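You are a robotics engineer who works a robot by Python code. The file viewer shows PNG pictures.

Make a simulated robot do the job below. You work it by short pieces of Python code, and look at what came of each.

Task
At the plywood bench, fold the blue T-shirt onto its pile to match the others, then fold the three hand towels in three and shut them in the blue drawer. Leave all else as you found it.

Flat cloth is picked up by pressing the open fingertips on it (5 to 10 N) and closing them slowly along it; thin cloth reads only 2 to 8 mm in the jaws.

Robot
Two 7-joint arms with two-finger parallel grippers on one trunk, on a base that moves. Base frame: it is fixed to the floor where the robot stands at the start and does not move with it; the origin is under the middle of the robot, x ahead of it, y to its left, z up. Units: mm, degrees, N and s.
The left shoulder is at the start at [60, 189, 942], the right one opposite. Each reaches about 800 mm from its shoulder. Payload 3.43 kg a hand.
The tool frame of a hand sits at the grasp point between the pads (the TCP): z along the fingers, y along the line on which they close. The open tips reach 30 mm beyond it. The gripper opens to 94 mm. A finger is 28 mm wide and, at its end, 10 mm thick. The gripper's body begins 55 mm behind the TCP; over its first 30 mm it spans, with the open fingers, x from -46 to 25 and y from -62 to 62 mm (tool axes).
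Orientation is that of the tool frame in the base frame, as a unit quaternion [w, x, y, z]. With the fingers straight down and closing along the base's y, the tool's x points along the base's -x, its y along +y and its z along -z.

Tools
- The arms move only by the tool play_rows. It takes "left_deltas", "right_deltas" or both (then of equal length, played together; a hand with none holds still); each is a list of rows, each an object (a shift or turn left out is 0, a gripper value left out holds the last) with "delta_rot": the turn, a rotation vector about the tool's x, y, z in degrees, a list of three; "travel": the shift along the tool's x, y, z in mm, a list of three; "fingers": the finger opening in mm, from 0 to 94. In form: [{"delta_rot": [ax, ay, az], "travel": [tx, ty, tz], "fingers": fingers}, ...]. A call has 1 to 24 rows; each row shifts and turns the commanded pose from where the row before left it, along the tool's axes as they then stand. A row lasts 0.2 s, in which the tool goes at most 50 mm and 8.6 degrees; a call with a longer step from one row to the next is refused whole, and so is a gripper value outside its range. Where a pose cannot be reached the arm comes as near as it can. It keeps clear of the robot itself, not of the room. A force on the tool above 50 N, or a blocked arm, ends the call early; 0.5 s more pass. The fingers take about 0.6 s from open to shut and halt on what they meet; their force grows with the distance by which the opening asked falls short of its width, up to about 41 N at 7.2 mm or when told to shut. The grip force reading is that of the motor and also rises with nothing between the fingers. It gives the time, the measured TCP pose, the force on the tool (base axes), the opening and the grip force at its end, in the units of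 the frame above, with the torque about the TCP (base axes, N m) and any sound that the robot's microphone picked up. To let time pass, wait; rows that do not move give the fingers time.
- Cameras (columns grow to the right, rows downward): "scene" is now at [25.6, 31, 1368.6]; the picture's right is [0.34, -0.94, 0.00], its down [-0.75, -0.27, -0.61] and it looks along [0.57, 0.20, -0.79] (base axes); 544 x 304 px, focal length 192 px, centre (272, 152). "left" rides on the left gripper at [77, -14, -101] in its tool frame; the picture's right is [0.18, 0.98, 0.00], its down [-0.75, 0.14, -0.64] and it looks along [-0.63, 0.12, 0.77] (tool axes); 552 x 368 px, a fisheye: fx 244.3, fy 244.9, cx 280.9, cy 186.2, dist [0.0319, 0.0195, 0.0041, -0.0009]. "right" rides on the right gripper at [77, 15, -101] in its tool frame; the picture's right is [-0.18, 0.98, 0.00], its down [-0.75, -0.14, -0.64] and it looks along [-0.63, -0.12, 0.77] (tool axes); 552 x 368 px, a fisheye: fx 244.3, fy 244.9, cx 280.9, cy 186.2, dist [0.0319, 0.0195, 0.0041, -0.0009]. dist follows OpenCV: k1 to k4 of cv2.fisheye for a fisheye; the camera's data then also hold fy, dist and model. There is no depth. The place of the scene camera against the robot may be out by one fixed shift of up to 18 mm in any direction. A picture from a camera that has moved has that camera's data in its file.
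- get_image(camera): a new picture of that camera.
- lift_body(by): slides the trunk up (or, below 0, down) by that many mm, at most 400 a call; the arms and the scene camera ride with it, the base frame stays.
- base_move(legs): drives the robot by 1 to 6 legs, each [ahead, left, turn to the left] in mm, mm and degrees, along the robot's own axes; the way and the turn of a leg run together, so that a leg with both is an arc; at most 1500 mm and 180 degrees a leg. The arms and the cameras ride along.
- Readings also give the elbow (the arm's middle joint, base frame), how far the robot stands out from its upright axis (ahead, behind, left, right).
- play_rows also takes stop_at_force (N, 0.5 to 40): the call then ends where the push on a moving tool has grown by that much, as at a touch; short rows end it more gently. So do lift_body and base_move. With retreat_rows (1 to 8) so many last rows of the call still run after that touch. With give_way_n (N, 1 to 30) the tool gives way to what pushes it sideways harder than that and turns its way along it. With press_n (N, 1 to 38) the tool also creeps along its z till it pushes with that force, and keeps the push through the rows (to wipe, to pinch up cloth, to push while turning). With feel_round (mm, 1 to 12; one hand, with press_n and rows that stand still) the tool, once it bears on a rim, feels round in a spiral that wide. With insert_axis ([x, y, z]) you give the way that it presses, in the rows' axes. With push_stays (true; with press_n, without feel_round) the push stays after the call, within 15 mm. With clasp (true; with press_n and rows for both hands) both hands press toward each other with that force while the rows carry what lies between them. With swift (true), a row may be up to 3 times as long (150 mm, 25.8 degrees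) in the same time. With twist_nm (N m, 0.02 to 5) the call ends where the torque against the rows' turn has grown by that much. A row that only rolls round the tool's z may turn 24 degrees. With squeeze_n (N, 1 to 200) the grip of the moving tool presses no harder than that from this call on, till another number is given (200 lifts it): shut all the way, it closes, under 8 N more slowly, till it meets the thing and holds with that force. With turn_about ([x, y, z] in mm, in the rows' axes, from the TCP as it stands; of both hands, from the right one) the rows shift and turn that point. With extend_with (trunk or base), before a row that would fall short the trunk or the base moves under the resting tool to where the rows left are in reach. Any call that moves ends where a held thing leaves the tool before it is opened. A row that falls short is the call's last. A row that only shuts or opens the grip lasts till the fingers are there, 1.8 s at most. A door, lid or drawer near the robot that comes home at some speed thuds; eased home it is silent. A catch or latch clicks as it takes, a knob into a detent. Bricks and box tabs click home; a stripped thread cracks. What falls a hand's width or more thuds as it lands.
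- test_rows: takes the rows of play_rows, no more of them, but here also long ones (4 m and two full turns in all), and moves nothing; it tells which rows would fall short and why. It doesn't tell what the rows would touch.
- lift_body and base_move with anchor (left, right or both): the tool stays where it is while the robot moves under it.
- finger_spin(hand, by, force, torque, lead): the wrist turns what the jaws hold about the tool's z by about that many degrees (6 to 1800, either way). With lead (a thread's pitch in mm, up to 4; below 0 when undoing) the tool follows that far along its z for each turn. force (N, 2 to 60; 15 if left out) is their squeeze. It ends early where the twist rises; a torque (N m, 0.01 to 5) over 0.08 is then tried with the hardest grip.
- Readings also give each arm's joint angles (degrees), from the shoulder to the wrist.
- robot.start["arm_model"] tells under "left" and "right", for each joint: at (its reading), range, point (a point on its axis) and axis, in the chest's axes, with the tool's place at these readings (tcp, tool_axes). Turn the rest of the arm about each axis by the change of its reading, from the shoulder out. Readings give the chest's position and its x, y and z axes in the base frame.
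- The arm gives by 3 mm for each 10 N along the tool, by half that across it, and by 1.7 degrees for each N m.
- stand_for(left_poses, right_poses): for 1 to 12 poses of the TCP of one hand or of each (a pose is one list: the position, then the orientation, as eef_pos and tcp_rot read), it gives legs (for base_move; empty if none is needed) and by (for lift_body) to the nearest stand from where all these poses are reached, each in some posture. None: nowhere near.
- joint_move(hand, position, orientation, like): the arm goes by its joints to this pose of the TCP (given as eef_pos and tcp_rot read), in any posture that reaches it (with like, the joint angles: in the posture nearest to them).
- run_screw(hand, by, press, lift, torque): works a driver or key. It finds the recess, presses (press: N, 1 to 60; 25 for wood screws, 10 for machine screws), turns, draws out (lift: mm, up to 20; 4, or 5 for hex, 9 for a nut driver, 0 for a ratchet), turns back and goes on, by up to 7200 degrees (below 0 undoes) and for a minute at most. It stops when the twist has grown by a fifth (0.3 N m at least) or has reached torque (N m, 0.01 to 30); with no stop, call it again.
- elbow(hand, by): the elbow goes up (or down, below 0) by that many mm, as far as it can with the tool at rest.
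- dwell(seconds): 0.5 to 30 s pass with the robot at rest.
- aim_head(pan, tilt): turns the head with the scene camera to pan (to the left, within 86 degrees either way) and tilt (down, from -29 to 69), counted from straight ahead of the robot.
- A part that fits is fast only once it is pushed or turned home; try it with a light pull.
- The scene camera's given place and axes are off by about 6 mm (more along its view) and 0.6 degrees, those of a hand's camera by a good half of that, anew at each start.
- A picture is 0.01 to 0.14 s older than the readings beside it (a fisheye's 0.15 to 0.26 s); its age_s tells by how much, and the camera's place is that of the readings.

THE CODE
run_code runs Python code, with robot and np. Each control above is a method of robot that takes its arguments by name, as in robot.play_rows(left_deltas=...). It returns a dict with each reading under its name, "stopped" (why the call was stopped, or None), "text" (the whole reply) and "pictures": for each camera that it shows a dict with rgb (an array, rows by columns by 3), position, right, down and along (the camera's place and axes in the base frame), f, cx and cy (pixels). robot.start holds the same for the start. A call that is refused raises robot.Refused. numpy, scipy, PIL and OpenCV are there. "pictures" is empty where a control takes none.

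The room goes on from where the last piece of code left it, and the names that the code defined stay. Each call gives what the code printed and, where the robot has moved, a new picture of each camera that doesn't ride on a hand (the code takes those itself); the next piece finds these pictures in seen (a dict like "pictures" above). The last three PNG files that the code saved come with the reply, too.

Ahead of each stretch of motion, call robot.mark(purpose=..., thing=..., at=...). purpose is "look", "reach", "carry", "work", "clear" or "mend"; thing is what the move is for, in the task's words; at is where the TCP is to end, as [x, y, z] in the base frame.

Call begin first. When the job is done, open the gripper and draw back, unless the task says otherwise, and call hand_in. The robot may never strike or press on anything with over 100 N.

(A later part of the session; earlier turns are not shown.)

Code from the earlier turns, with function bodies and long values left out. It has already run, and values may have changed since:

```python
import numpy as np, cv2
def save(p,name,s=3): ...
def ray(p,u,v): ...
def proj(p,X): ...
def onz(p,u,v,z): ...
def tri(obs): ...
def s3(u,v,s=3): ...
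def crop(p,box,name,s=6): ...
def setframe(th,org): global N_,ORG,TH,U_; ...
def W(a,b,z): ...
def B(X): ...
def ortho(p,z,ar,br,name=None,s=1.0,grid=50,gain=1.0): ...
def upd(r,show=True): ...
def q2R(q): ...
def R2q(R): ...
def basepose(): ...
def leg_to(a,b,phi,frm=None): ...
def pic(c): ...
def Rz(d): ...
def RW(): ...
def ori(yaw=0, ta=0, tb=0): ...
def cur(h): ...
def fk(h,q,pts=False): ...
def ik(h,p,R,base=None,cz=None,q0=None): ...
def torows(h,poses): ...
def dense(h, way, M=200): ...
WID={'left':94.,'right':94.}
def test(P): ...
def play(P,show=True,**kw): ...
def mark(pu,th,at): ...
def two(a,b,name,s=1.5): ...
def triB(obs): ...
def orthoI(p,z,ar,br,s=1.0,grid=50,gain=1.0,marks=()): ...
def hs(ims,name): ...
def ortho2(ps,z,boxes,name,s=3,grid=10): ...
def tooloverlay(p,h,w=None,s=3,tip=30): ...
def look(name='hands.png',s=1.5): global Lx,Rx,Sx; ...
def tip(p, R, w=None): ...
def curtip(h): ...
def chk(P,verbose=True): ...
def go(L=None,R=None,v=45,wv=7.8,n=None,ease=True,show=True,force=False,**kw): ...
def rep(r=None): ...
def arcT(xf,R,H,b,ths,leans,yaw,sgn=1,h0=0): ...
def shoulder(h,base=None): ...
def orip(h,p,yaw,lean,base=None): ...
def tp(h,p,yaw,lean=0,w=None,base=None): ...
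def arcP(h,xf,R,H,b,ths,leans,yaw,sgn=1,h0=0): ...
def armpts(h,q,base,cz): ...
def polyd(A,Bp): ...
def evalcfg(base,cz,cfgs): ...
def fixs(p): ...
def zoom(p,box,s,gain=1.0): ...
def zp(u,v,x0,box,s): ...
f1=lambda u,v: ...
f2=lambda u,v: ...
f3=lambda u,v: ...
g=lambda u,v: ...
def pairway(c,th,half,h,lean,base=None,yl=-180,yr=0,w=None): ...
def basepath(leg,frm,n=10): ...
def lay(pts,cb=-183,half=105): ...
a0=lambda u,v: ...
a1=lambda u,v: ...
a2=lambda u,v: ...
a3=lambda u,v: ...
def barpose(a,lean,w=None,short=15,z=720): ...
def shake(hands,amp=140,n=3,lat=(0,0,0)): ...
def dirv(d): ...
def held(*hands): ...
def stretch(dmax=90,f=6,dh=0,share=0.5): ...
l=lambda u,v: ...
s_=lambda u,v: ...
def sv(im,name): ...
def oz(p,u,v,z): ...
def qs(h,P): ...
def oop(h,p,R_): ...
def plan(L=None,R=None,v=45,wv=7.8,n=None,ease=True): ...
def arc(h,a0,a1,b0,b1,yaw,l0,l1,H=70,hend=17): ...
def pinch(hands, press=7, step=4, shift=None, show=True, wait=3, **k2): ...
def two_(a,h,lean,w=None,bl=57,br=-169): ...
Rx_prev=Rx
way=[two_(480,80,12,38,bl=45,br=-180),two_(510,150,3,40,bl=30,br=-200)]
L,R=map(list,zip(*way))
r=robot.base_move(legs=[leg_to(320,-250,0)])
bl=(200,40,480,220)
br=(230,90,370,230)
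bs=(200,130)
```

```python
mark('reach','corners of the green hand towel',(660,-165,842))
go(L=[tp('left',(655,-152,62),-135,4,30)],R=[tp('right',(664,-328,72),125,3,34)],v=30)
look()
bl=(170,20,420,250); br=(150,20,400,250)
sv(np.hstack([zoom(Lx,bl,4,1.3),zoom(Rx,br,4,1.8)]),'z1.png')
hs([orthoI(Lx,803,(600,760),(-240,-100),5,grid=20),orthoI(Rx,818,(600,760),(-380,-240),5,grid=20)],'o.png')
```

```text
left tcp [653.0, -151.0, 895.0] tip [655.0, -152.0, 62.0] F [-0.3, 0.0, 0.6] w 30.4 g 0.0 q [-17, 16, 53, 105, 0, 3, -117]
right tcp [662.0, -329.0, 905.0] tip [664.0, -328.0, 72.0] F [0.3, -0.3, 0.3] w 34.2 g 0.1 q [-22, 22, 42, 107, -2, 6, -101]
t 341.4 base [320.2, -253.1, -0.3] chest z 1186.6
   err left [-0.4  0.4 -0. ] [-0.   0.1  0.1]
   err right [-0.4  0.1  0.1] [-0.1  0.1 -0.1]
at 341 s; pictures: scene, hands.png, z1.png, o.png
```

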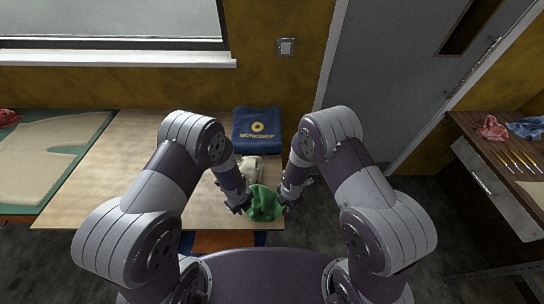

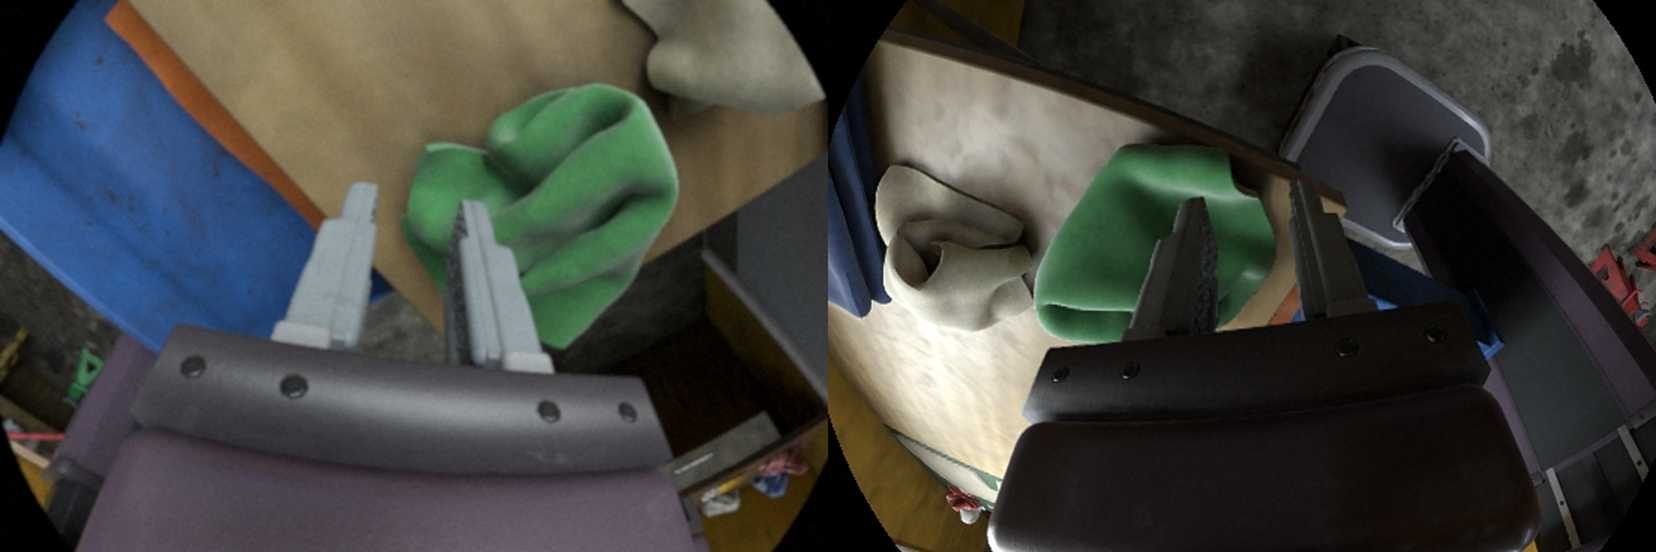

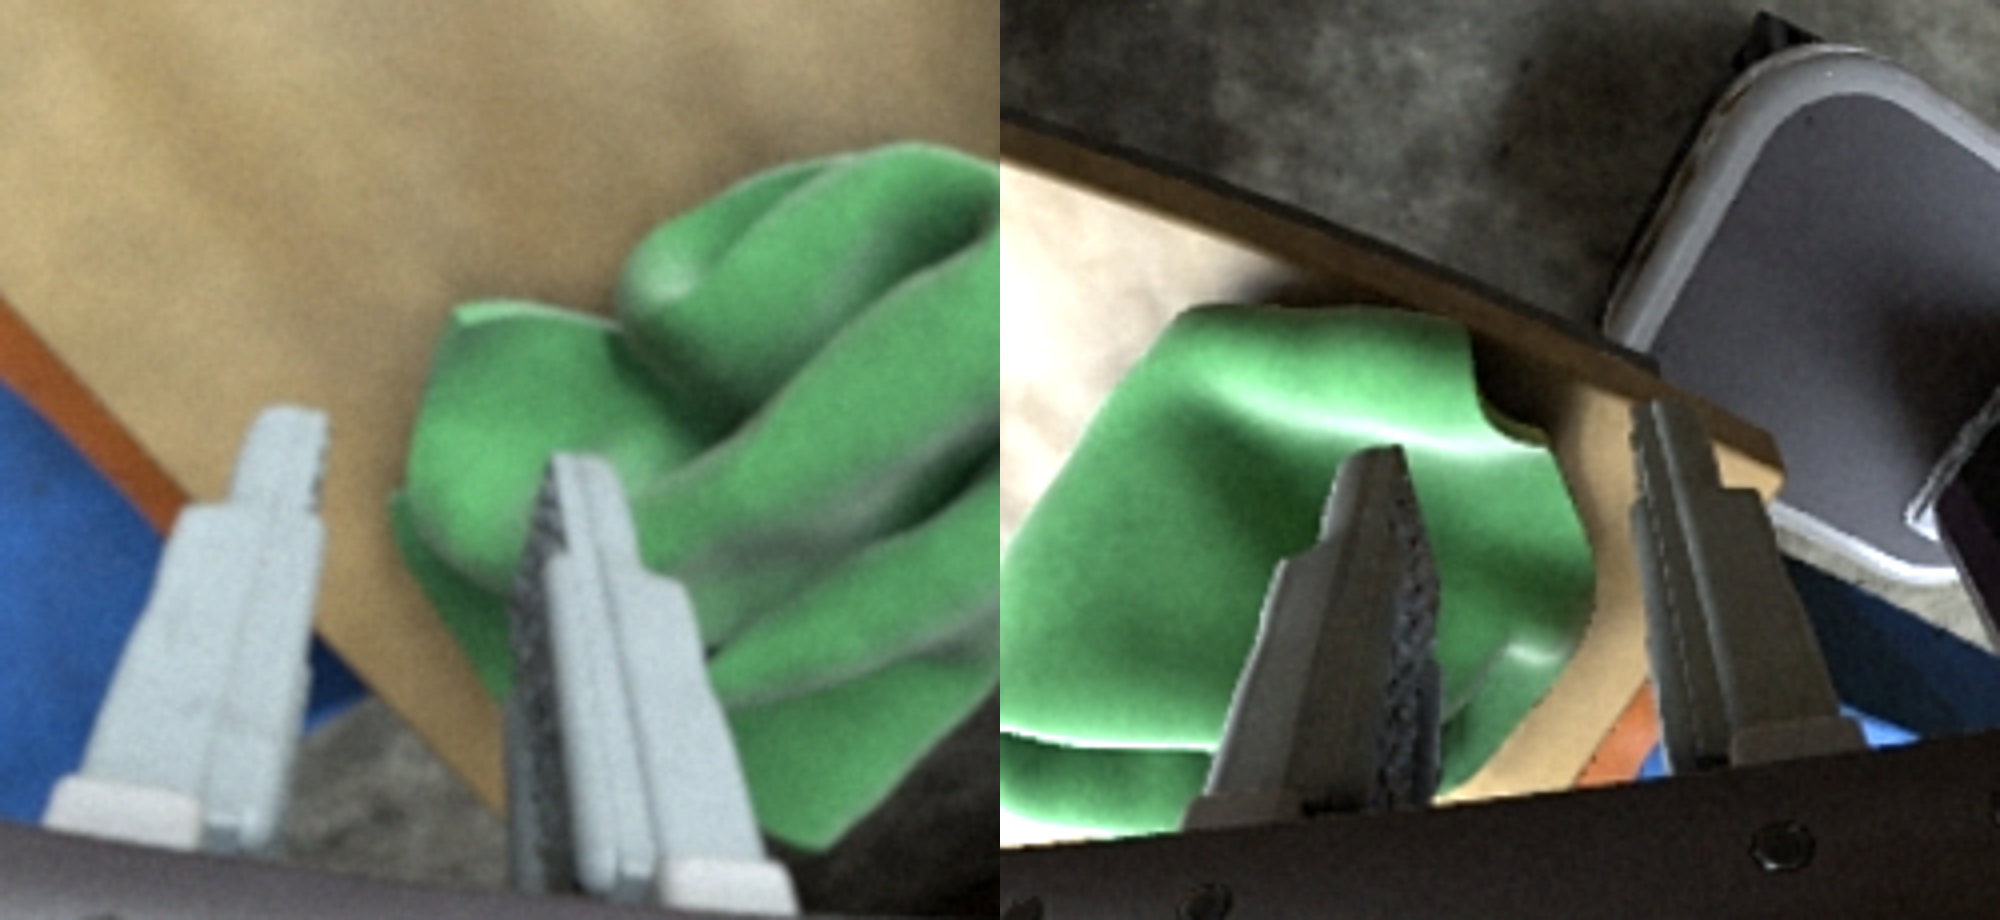

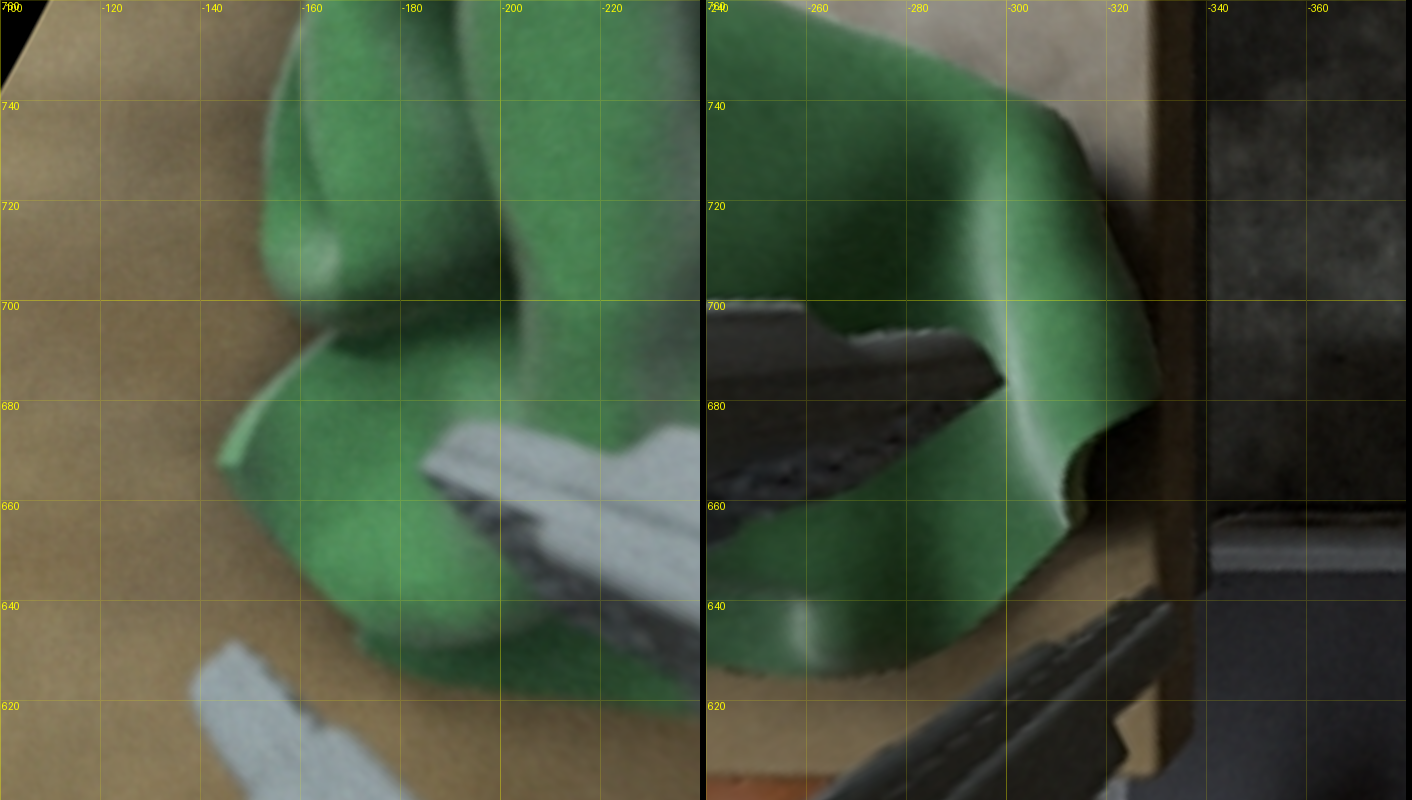

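```python
uL=np.array([0.64,-0.77,0]); uR=np.array([0.57,0.82,0])
go(L=[tip((658,-155,10),ori(-140,5*uL[0],5*uL[1]),32)],R=[tip((671,-320,10),ori(145,1*uR[0],1*uR[1]),42)],v=22,show=True)
look()
sv(np.hstack([zoom(Lx,bl,4,1.3),zoom(Rx,br,4,1.8)]),'z1.png')
```

```text
left tcp [656.0, -153.0, 843.0] tip [658.0, -155.0, 10.0] F [0.0, 0.0, 0.6] w 30.4 g 0.0 q [-16, 11, 80, 79, 22, 7, -146]
right tcp [671.0, -320.0, 842.0] tip [672.0, -320.0, 9.0] F [0.2, 0.0, 0.1] w 42.3 g 0.0 q [-23, 33, 47, 94, 8, 5, -131]
t 342.8 base [320.2, -253.1, -0.3] chest z 1186.6
   err left [-0.  -0.2  0.4] [ 0.1 -0.3 -0. ]
   err right [ 0.5 -0.  -0.9] [ 0.3 -0.1  0. ]
at 343 s; pictures: scene, hands.png, z1.png
```

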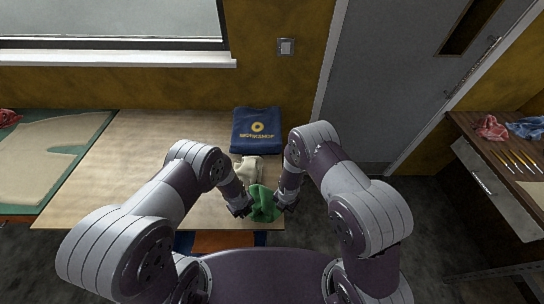

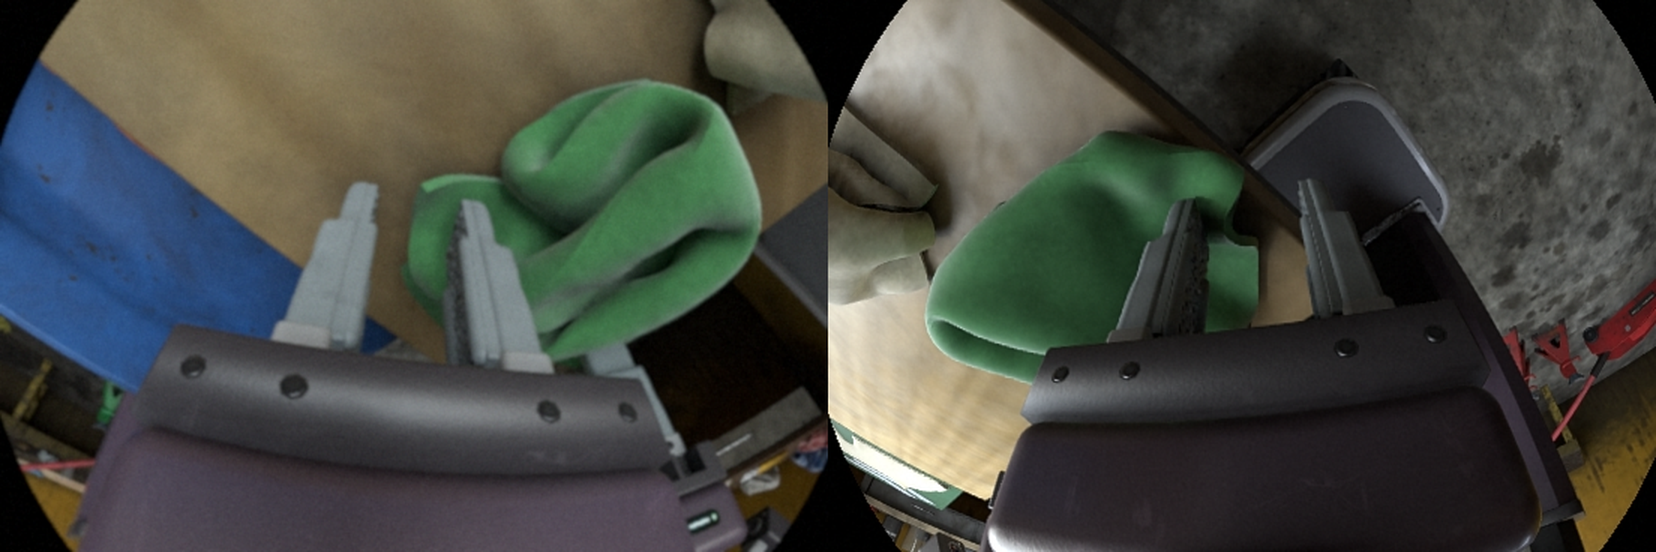

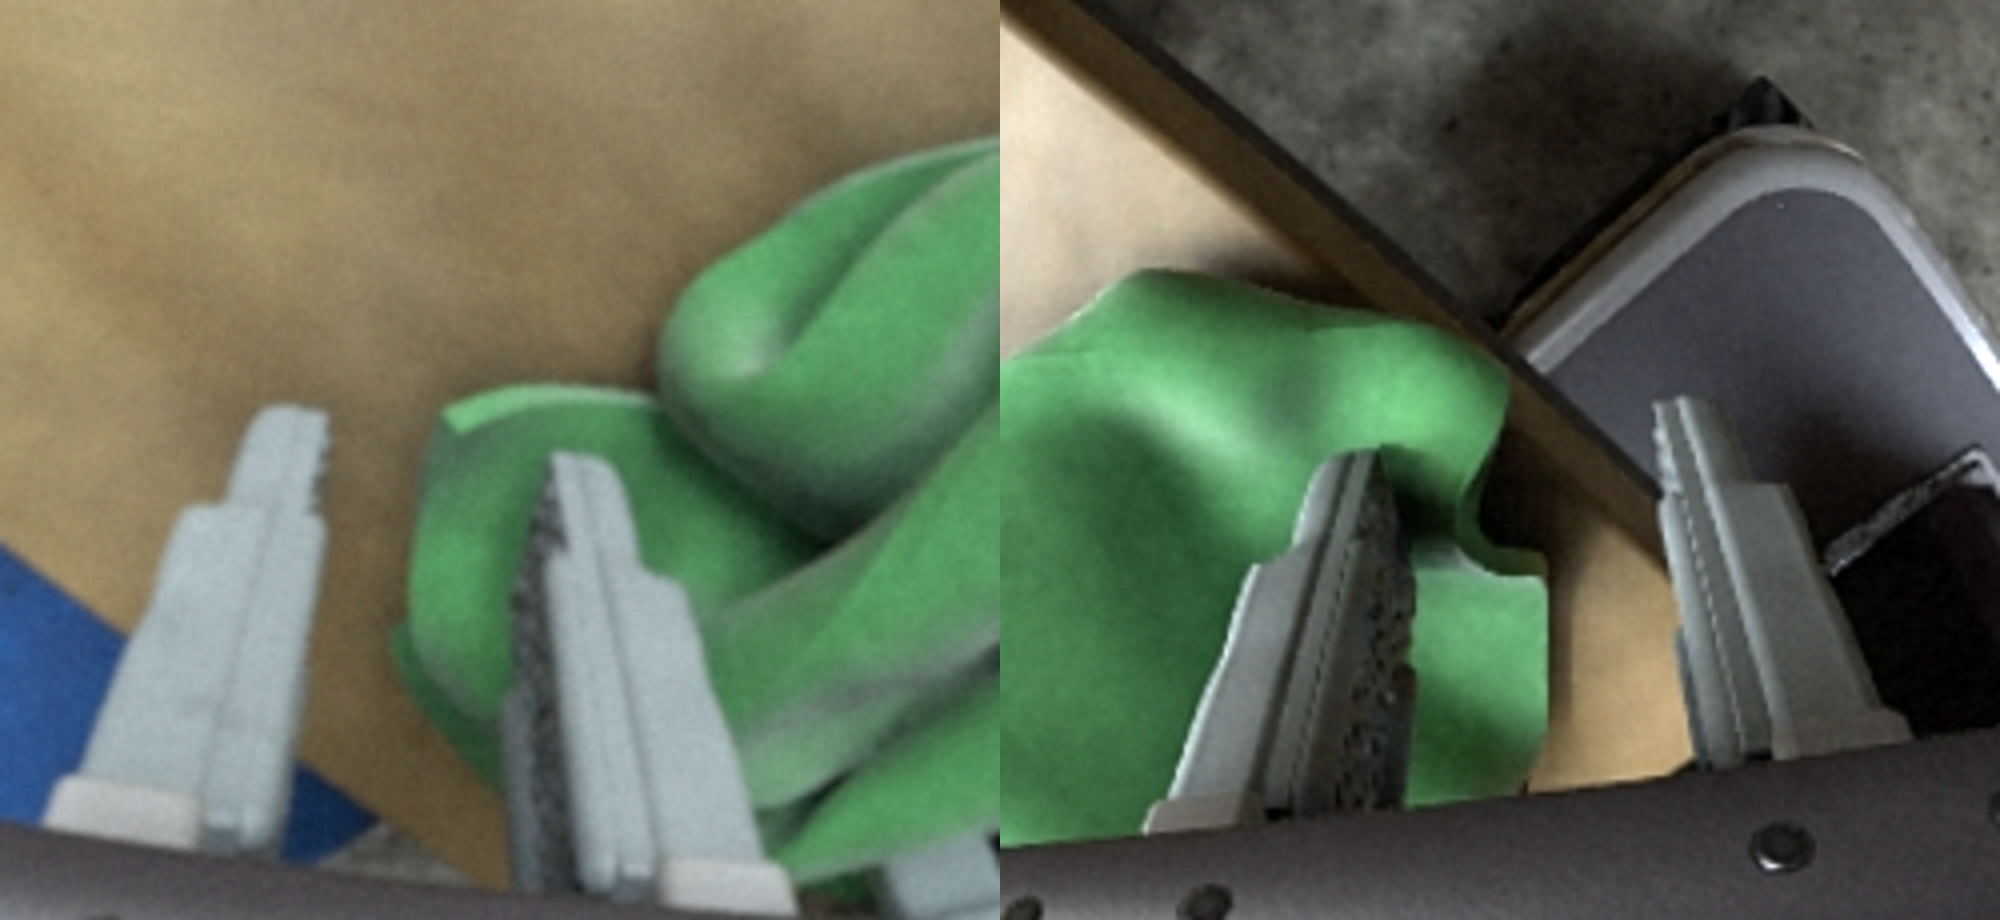

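```python
mark('work','green hand towel, spread it',(700,-350,1130))
WID['left']=30.
r=pinch(['left','right'],press=6,shift={'left':uL*11,'right':uR*15},squeeze_n=35); held('left','right')
go(L=[tp('left',(662,-150,50),-125,3),tp('left',(665,-138,130),-100,5)],R=[tp('right',(676,-320,50),125,3),tp('right',(668,-338,130),100,5)],v=25)
look()
sv(zoom(Sx,(200,130,340,240),9,1.2),'z2.png')
```

```text
left tcp [664.0, -162.0, 833.0] tip [665.0, -164.0, -0.0] F [-1.3, 1.1, 4.7] w 2.6 g 40.9 q [-17, 15, 78, 76, 22, 7, -144]
right tcp [679.0, -308.0, 836.0] tip [680.0, -307.0, 3.0] F [0.1, -2.2, 6.3] w 3.5 g 40.6 q [-24, 36, 46, 91, 7, 6, -128]
t 345.9 base [320.2, -253.1, -0.3] chest z 1186.6
left tcp [663.0, -138.0, 961.0] tip [665.0, -139.0, 128.0] F [-0.3, -0.1, 0.1] w 2.6 g 40.6 q [-14, 8, 43, 114, 0, 10, -86]
right tcp [666.0, -339.0, 962.0] tip [668.0, -338.0, 129.0] F [0.4, 0.0, 0.2] w 3.2 g 40.8 q [-20, 12, 39, 113, 0, 11, -80]
t 347.8 base [320.2, -253.1, -0.3] chest z 1186.6
   err left [ 0.3 -0.4 -1.8] [-0.2 -0.2 -0.2]
   err right [ 0.1  0.3 -1.3] [-0.1  0.   0.2]
at 348 s; pictures: scene, hands.png, z2.png
```

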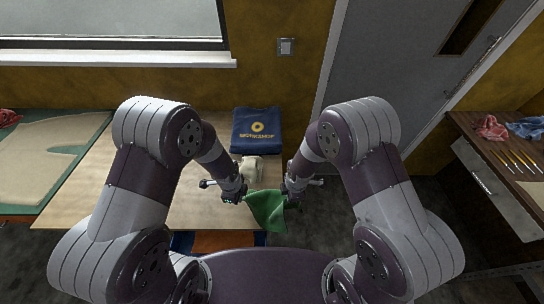

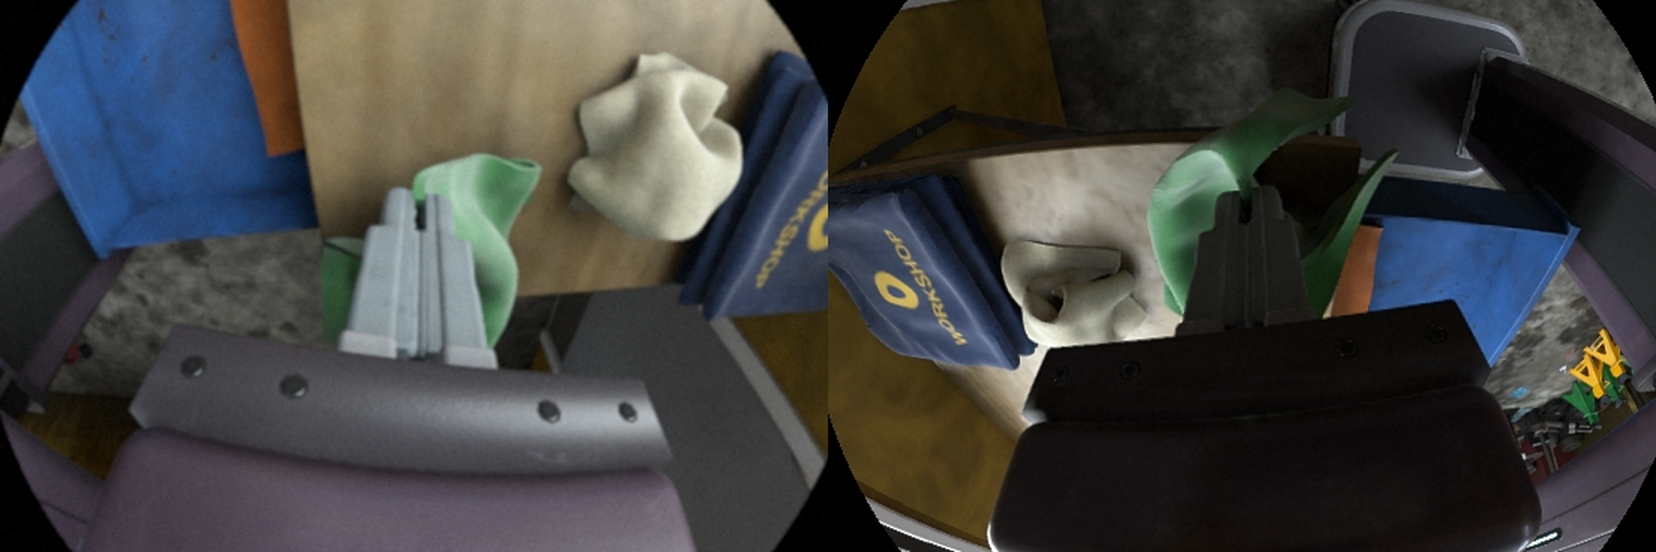

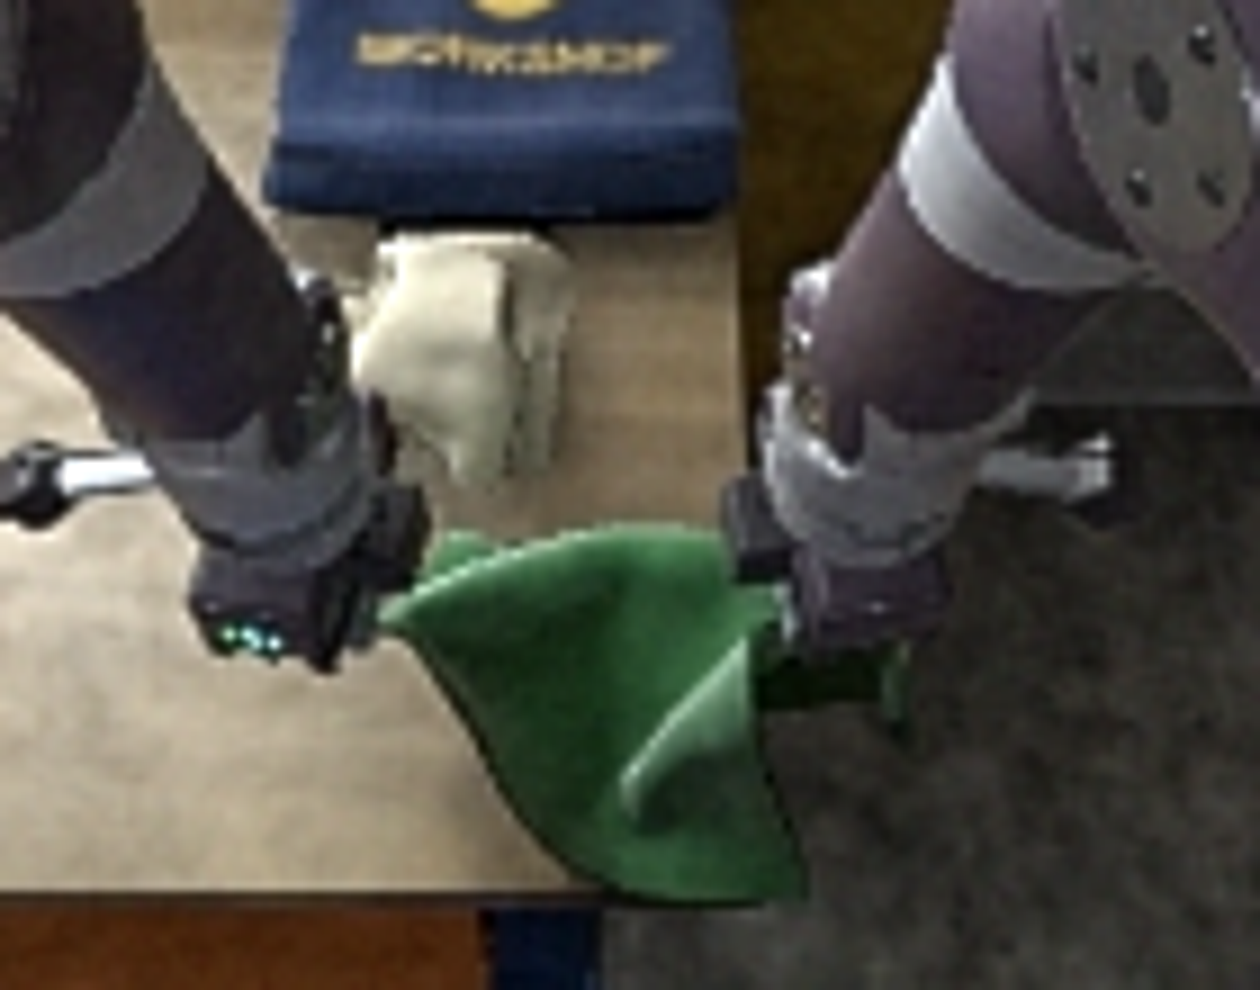

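```python
mark('carry','green hand towel',(760,170,1130))
go(L=[tp('left',(700,-112,200),-90,12)],R=[tp('right',(700,-368,200),90,12)],v=25,show=False)
r=robot.lift_body(by=100); upd(r,False)
r=robot.base_move(legs=[leg_to(350,190,0)]); upd(r)
look()
sv(zoom(Sx,(190,130,350,250),8,1.2),'z2.png')
```

```text
left tcp [726.0, 321.0, 1133.0] tip [733.0, 320.0, 301.0] F [-0.1, -0.1, 0.3] w 2.6 g 40.9 q [-9, -2, 36, 117, -2, 16, -79]
right tcp [725.0, 63.0, 1132.0] tip [731.0, 64.0, 299.0] F [0.7, 0.1, 0.4] w 3.2 g 41.1 q [-14, 1, 34, 118, -1, 16, -76]
t 354.1 base [351.4, 182.6, -0.4] chest z 1286.2
at 354 s; pictures: scene, hands.png, z2.png
```

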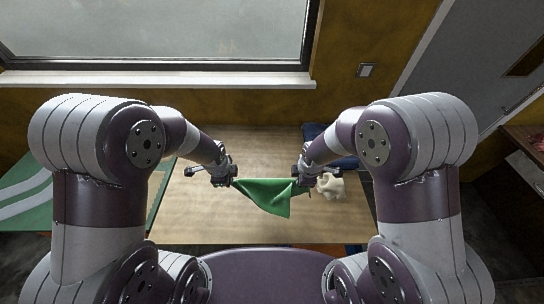

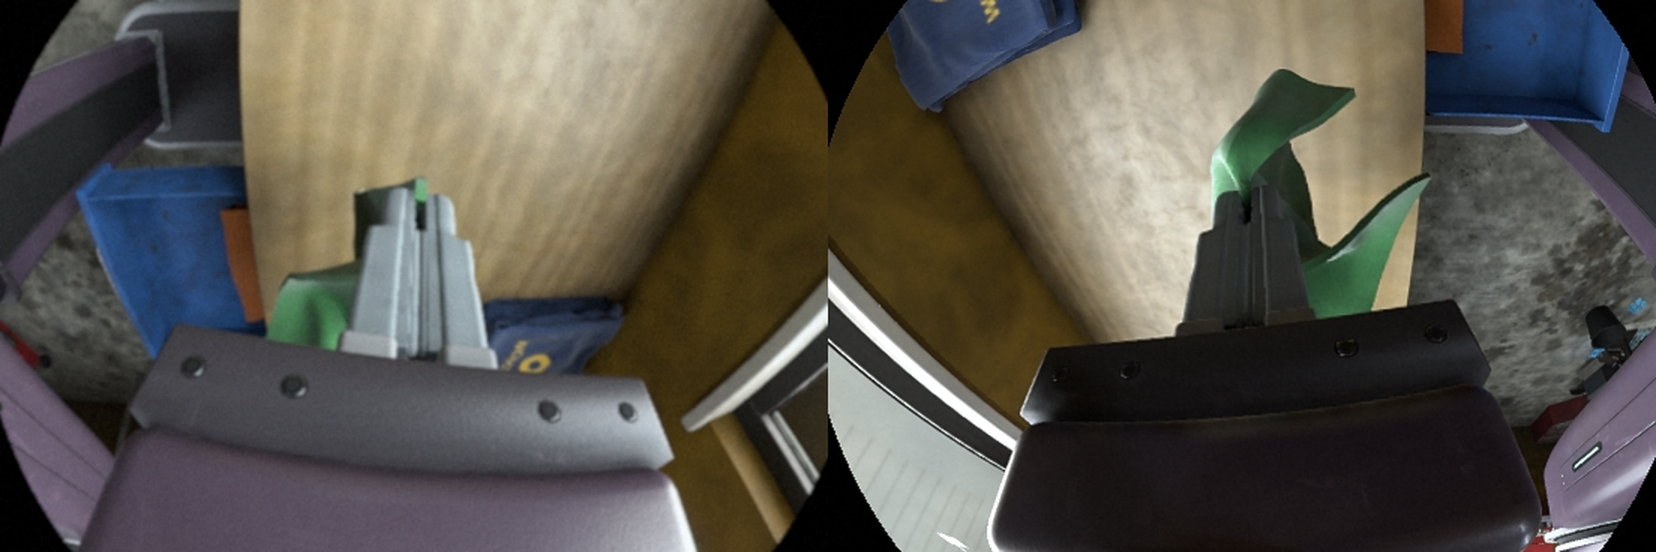

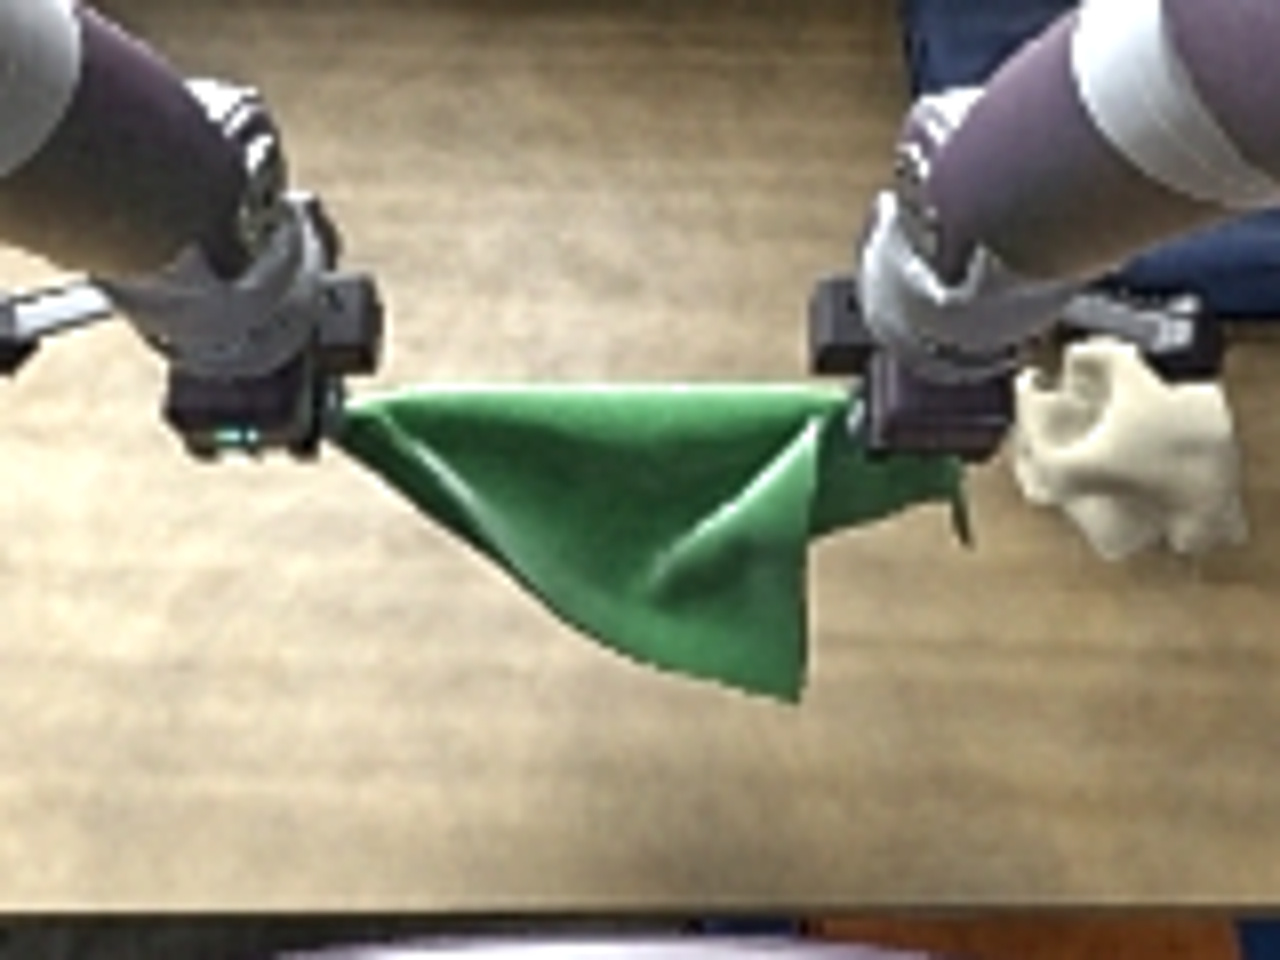

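```python
bs=(190,130)
print('R',triB([(Sx,*zp(800,700,0,bs,8)),(Rx,(1428-828)/1.5,175/1.5)]))
print('S',triB([(Sx,*zp(970,547,0,bs,8)),(Rx,(1354-828)/1.5,92/1.5)]))
print('S bend',triB([(Sx,*zp(955,470,0,bs,8)),(Rx,(1283-828)/1.5,70/1.5)]))
sv(np.hstack([zoom(Lx,(160,90,360,260),5,1.4),zoom(Rx,(230,30,430,230),5,1.6)[:850]]),'z1.png')
```

```text
R (array([ 635.1,   92.7, 1011.3]), [4.6, 4.6])
S (array([ 681.1,   19.5, 1075. ]), [5.7, 5.7])
S bend (array([ 714.6,   14.9, 1070. ]), [2.7, 2.7])
at 354 s; pictures: z1.png
```

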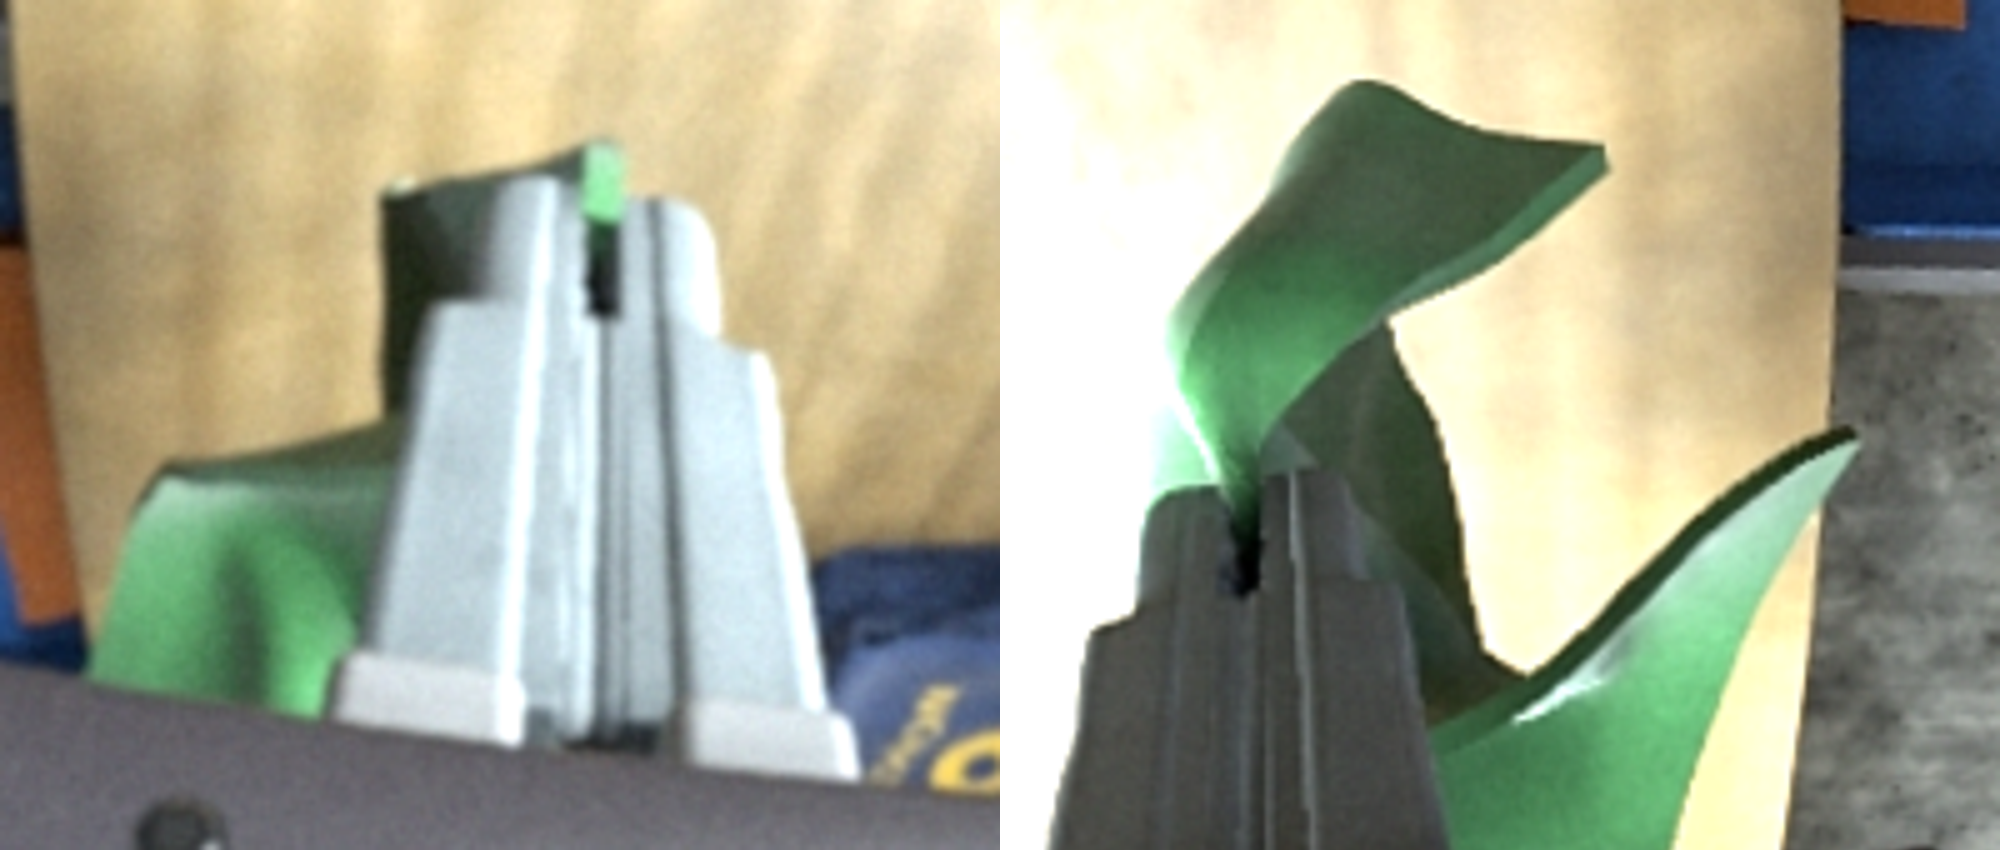

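```python
for z in (1050,1000,950,900,870,840):
    X=oz(Lx,237,128,z); print(X,np.linalg.norm(X-[733,320,1104]).round(), '| right cam edge',oz(Rx,230+390/5,30+320/5,z),oz(Rx,230+480/5,30+650/5,z))
```

```text
[ 710.  304. 1050.] 61.0 | right cam edge [ 718.   53. 1050.] [ 710.  117. 1050.]
[ 715.  277. 1000.] 114.0 | right cam edge [ 726.   73. 1000.] [ 716.  155. 1000.]
[720. 249. 950.] 170.0 | right cam edge [734.  93. 950.] [722. 194. 950.]
[725. 222. 900.] 226.0 | right cam edge [742. 114. 900.] [727. 232. 900.]
[728. 205. 870.] 261.0 | right cam edge [746. 126. 870.] [731. 255. 870.]
[731. 189. 840.] 295.0 | right cam edge [751. 138. 840.] [734. 278. 840.]
at 354 s; pictures: none, as the robot has not moved
```

```python
mark('work','green hand towel, spread it',(765,68,840))
pts=[((830,345,295),(865,86,295),8,24),((905,362,258),(974,104,258),15,32),((850,352,185),(919,94,185),15,28),((770,338,90),(839,80,90),15,20),((720,330,35),(789,72,35),15,14),((694,326,7),(763,68,8),15,10)]
L=[tp('left',pl,-90+rot,ln) for pl,pr,rot,ln in pts]; R=[tp('right',pr,90+rot,ln) for pl,pr,rot,ln in pts]
go(L=L,R=R,v=36)
look()
sv(zoom(Sx,(190,130,350,250),8,1.2),'z2.png')
```

```text
left tcp [688.0, 329.0, 839.0] tip [693.0, 328.0, 6.0] F [-0.2, 0.0, 0.5] w 2.6 g 41.5 q [-8, 51, 54, 88, 0, -24, -66]
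right tcp [758.0, 69.0, 841.0] tip [763.0, 70.0, 8.0] F [0.6, 0.4, 0.3] w 3.2 g 41.0 q [-13, 60, 36, 86, 1, -12, -94]
t 358.2 base [351.4, 182.5, -0.4] chest z 1285.6
   err left [-0.6  1.8 -0.7] [ 0.  -0.2  0.2]
   err right [-0.2  1.7  0.4] [-0.2 -0.3  0. ]
at 358 s; pictures: scene, hands.png, z2.png
```

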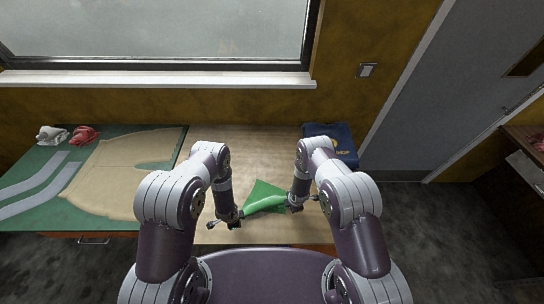

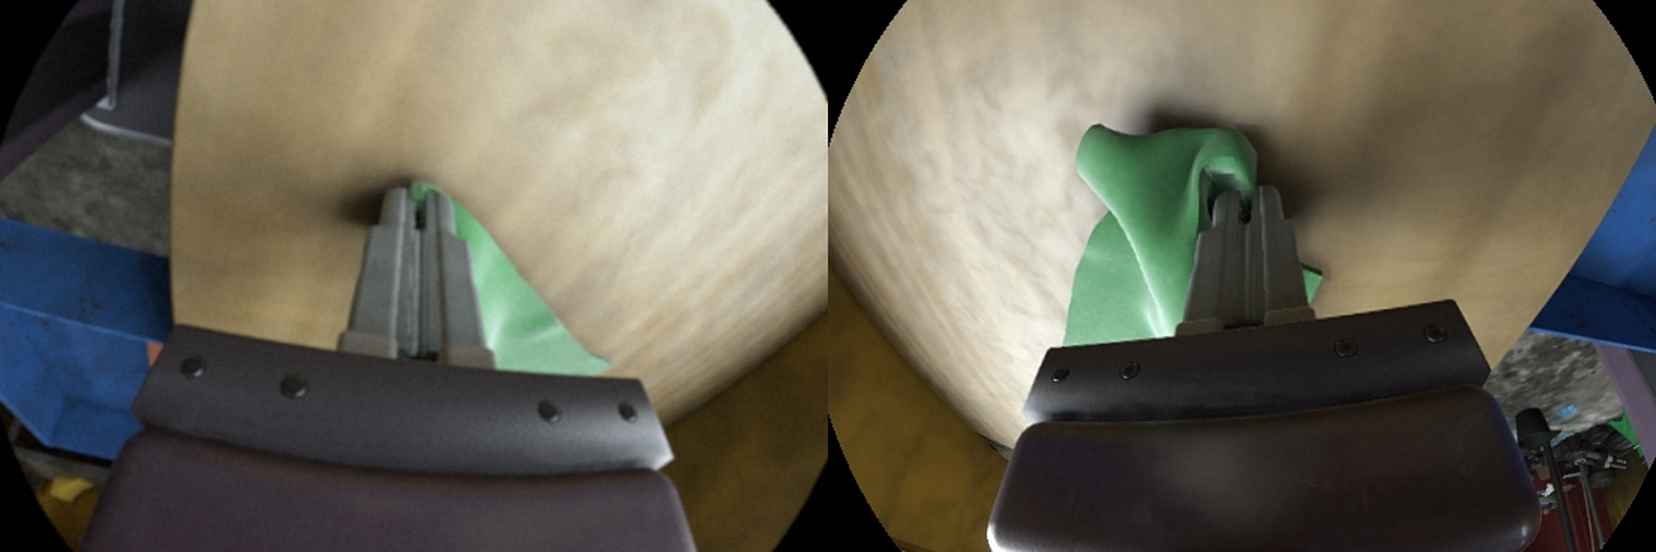

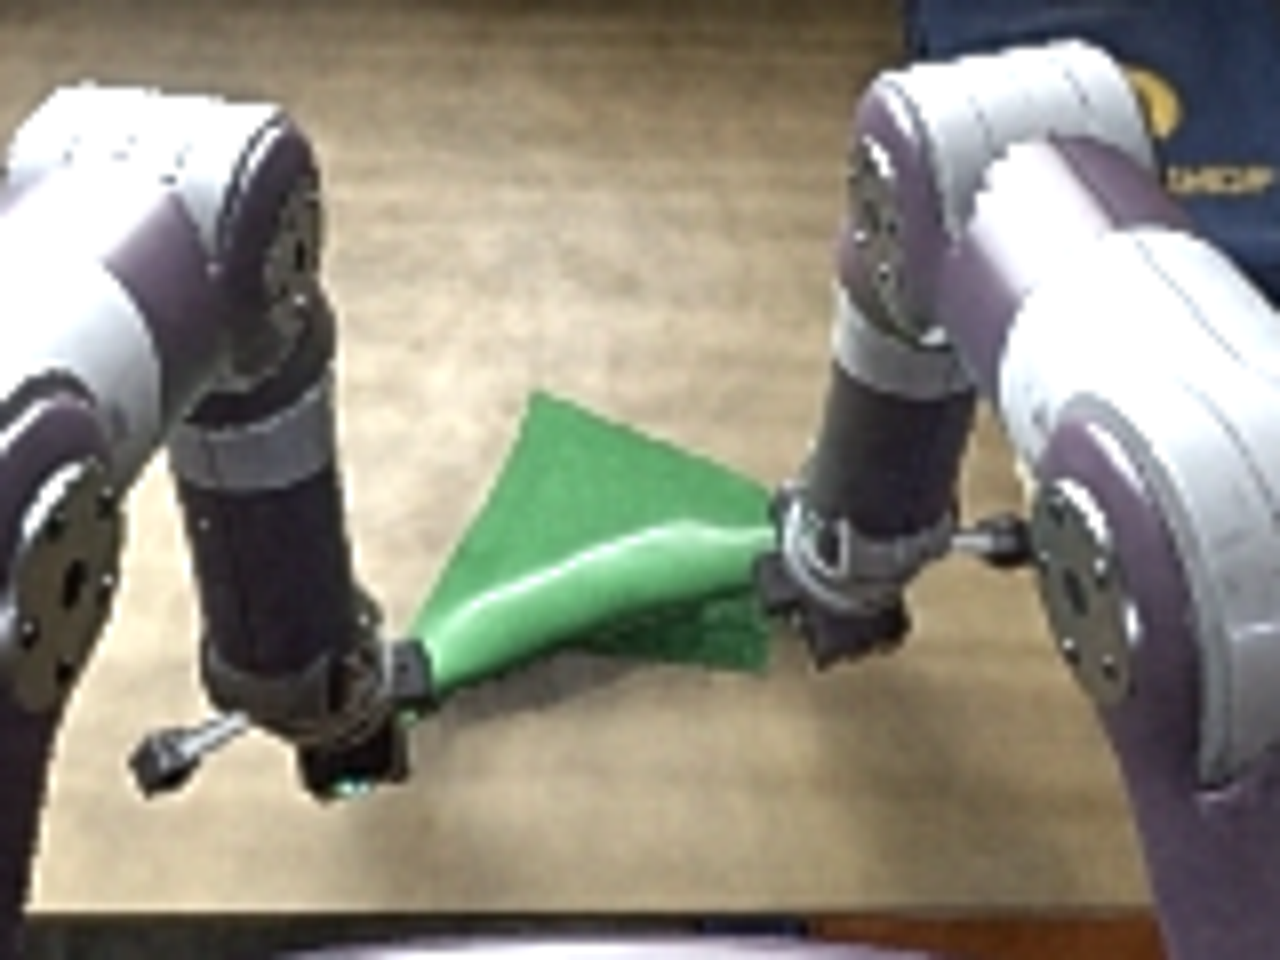

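```python
mark('reach','near right corner of the green hand towel',(725,95,842))
WID['right']=3.
go(R=[tp('right',(760,66,12),105,10,20),tp('right',(742,55,45),102,8,30),tp('right',(728,72,85),95,4,36)],v=28)
look()
hs([orthoI(Rx,803,(640,960),(-40,220),3,grid=20),orthoI(Sx,803,(640,960),(-40,340),3,grid=20)],'o.png')
sv(zoom(Rx,(130,30,380,250),5,1.3),'z1.png')
```

```text
left tcp [689.0, 329.0, 839.0] tip [694.0, 328.0, 7.0] F [0.0, 0.2, 0.4] w 2.6 g 41.1 q [-8, 51, 54, 88, 0, -23, -66]
right tcp [726.0, 70.0, 918.0] tip [728.0, 71.0, 85.0] F [0.4, -0.7, 0.2] w 34.5 g 0.1 q [-14, 44, 36, 100, 0, -4, -81]
t 359.8 base [351.4, 182.5, -0.4] chest z 1285.6
   err right [ 0.5 -1.  -0. ] [-0.1  0.2 -0.1]
at 360 s; pictures: scene, hands.png, o.png, z1.png
```

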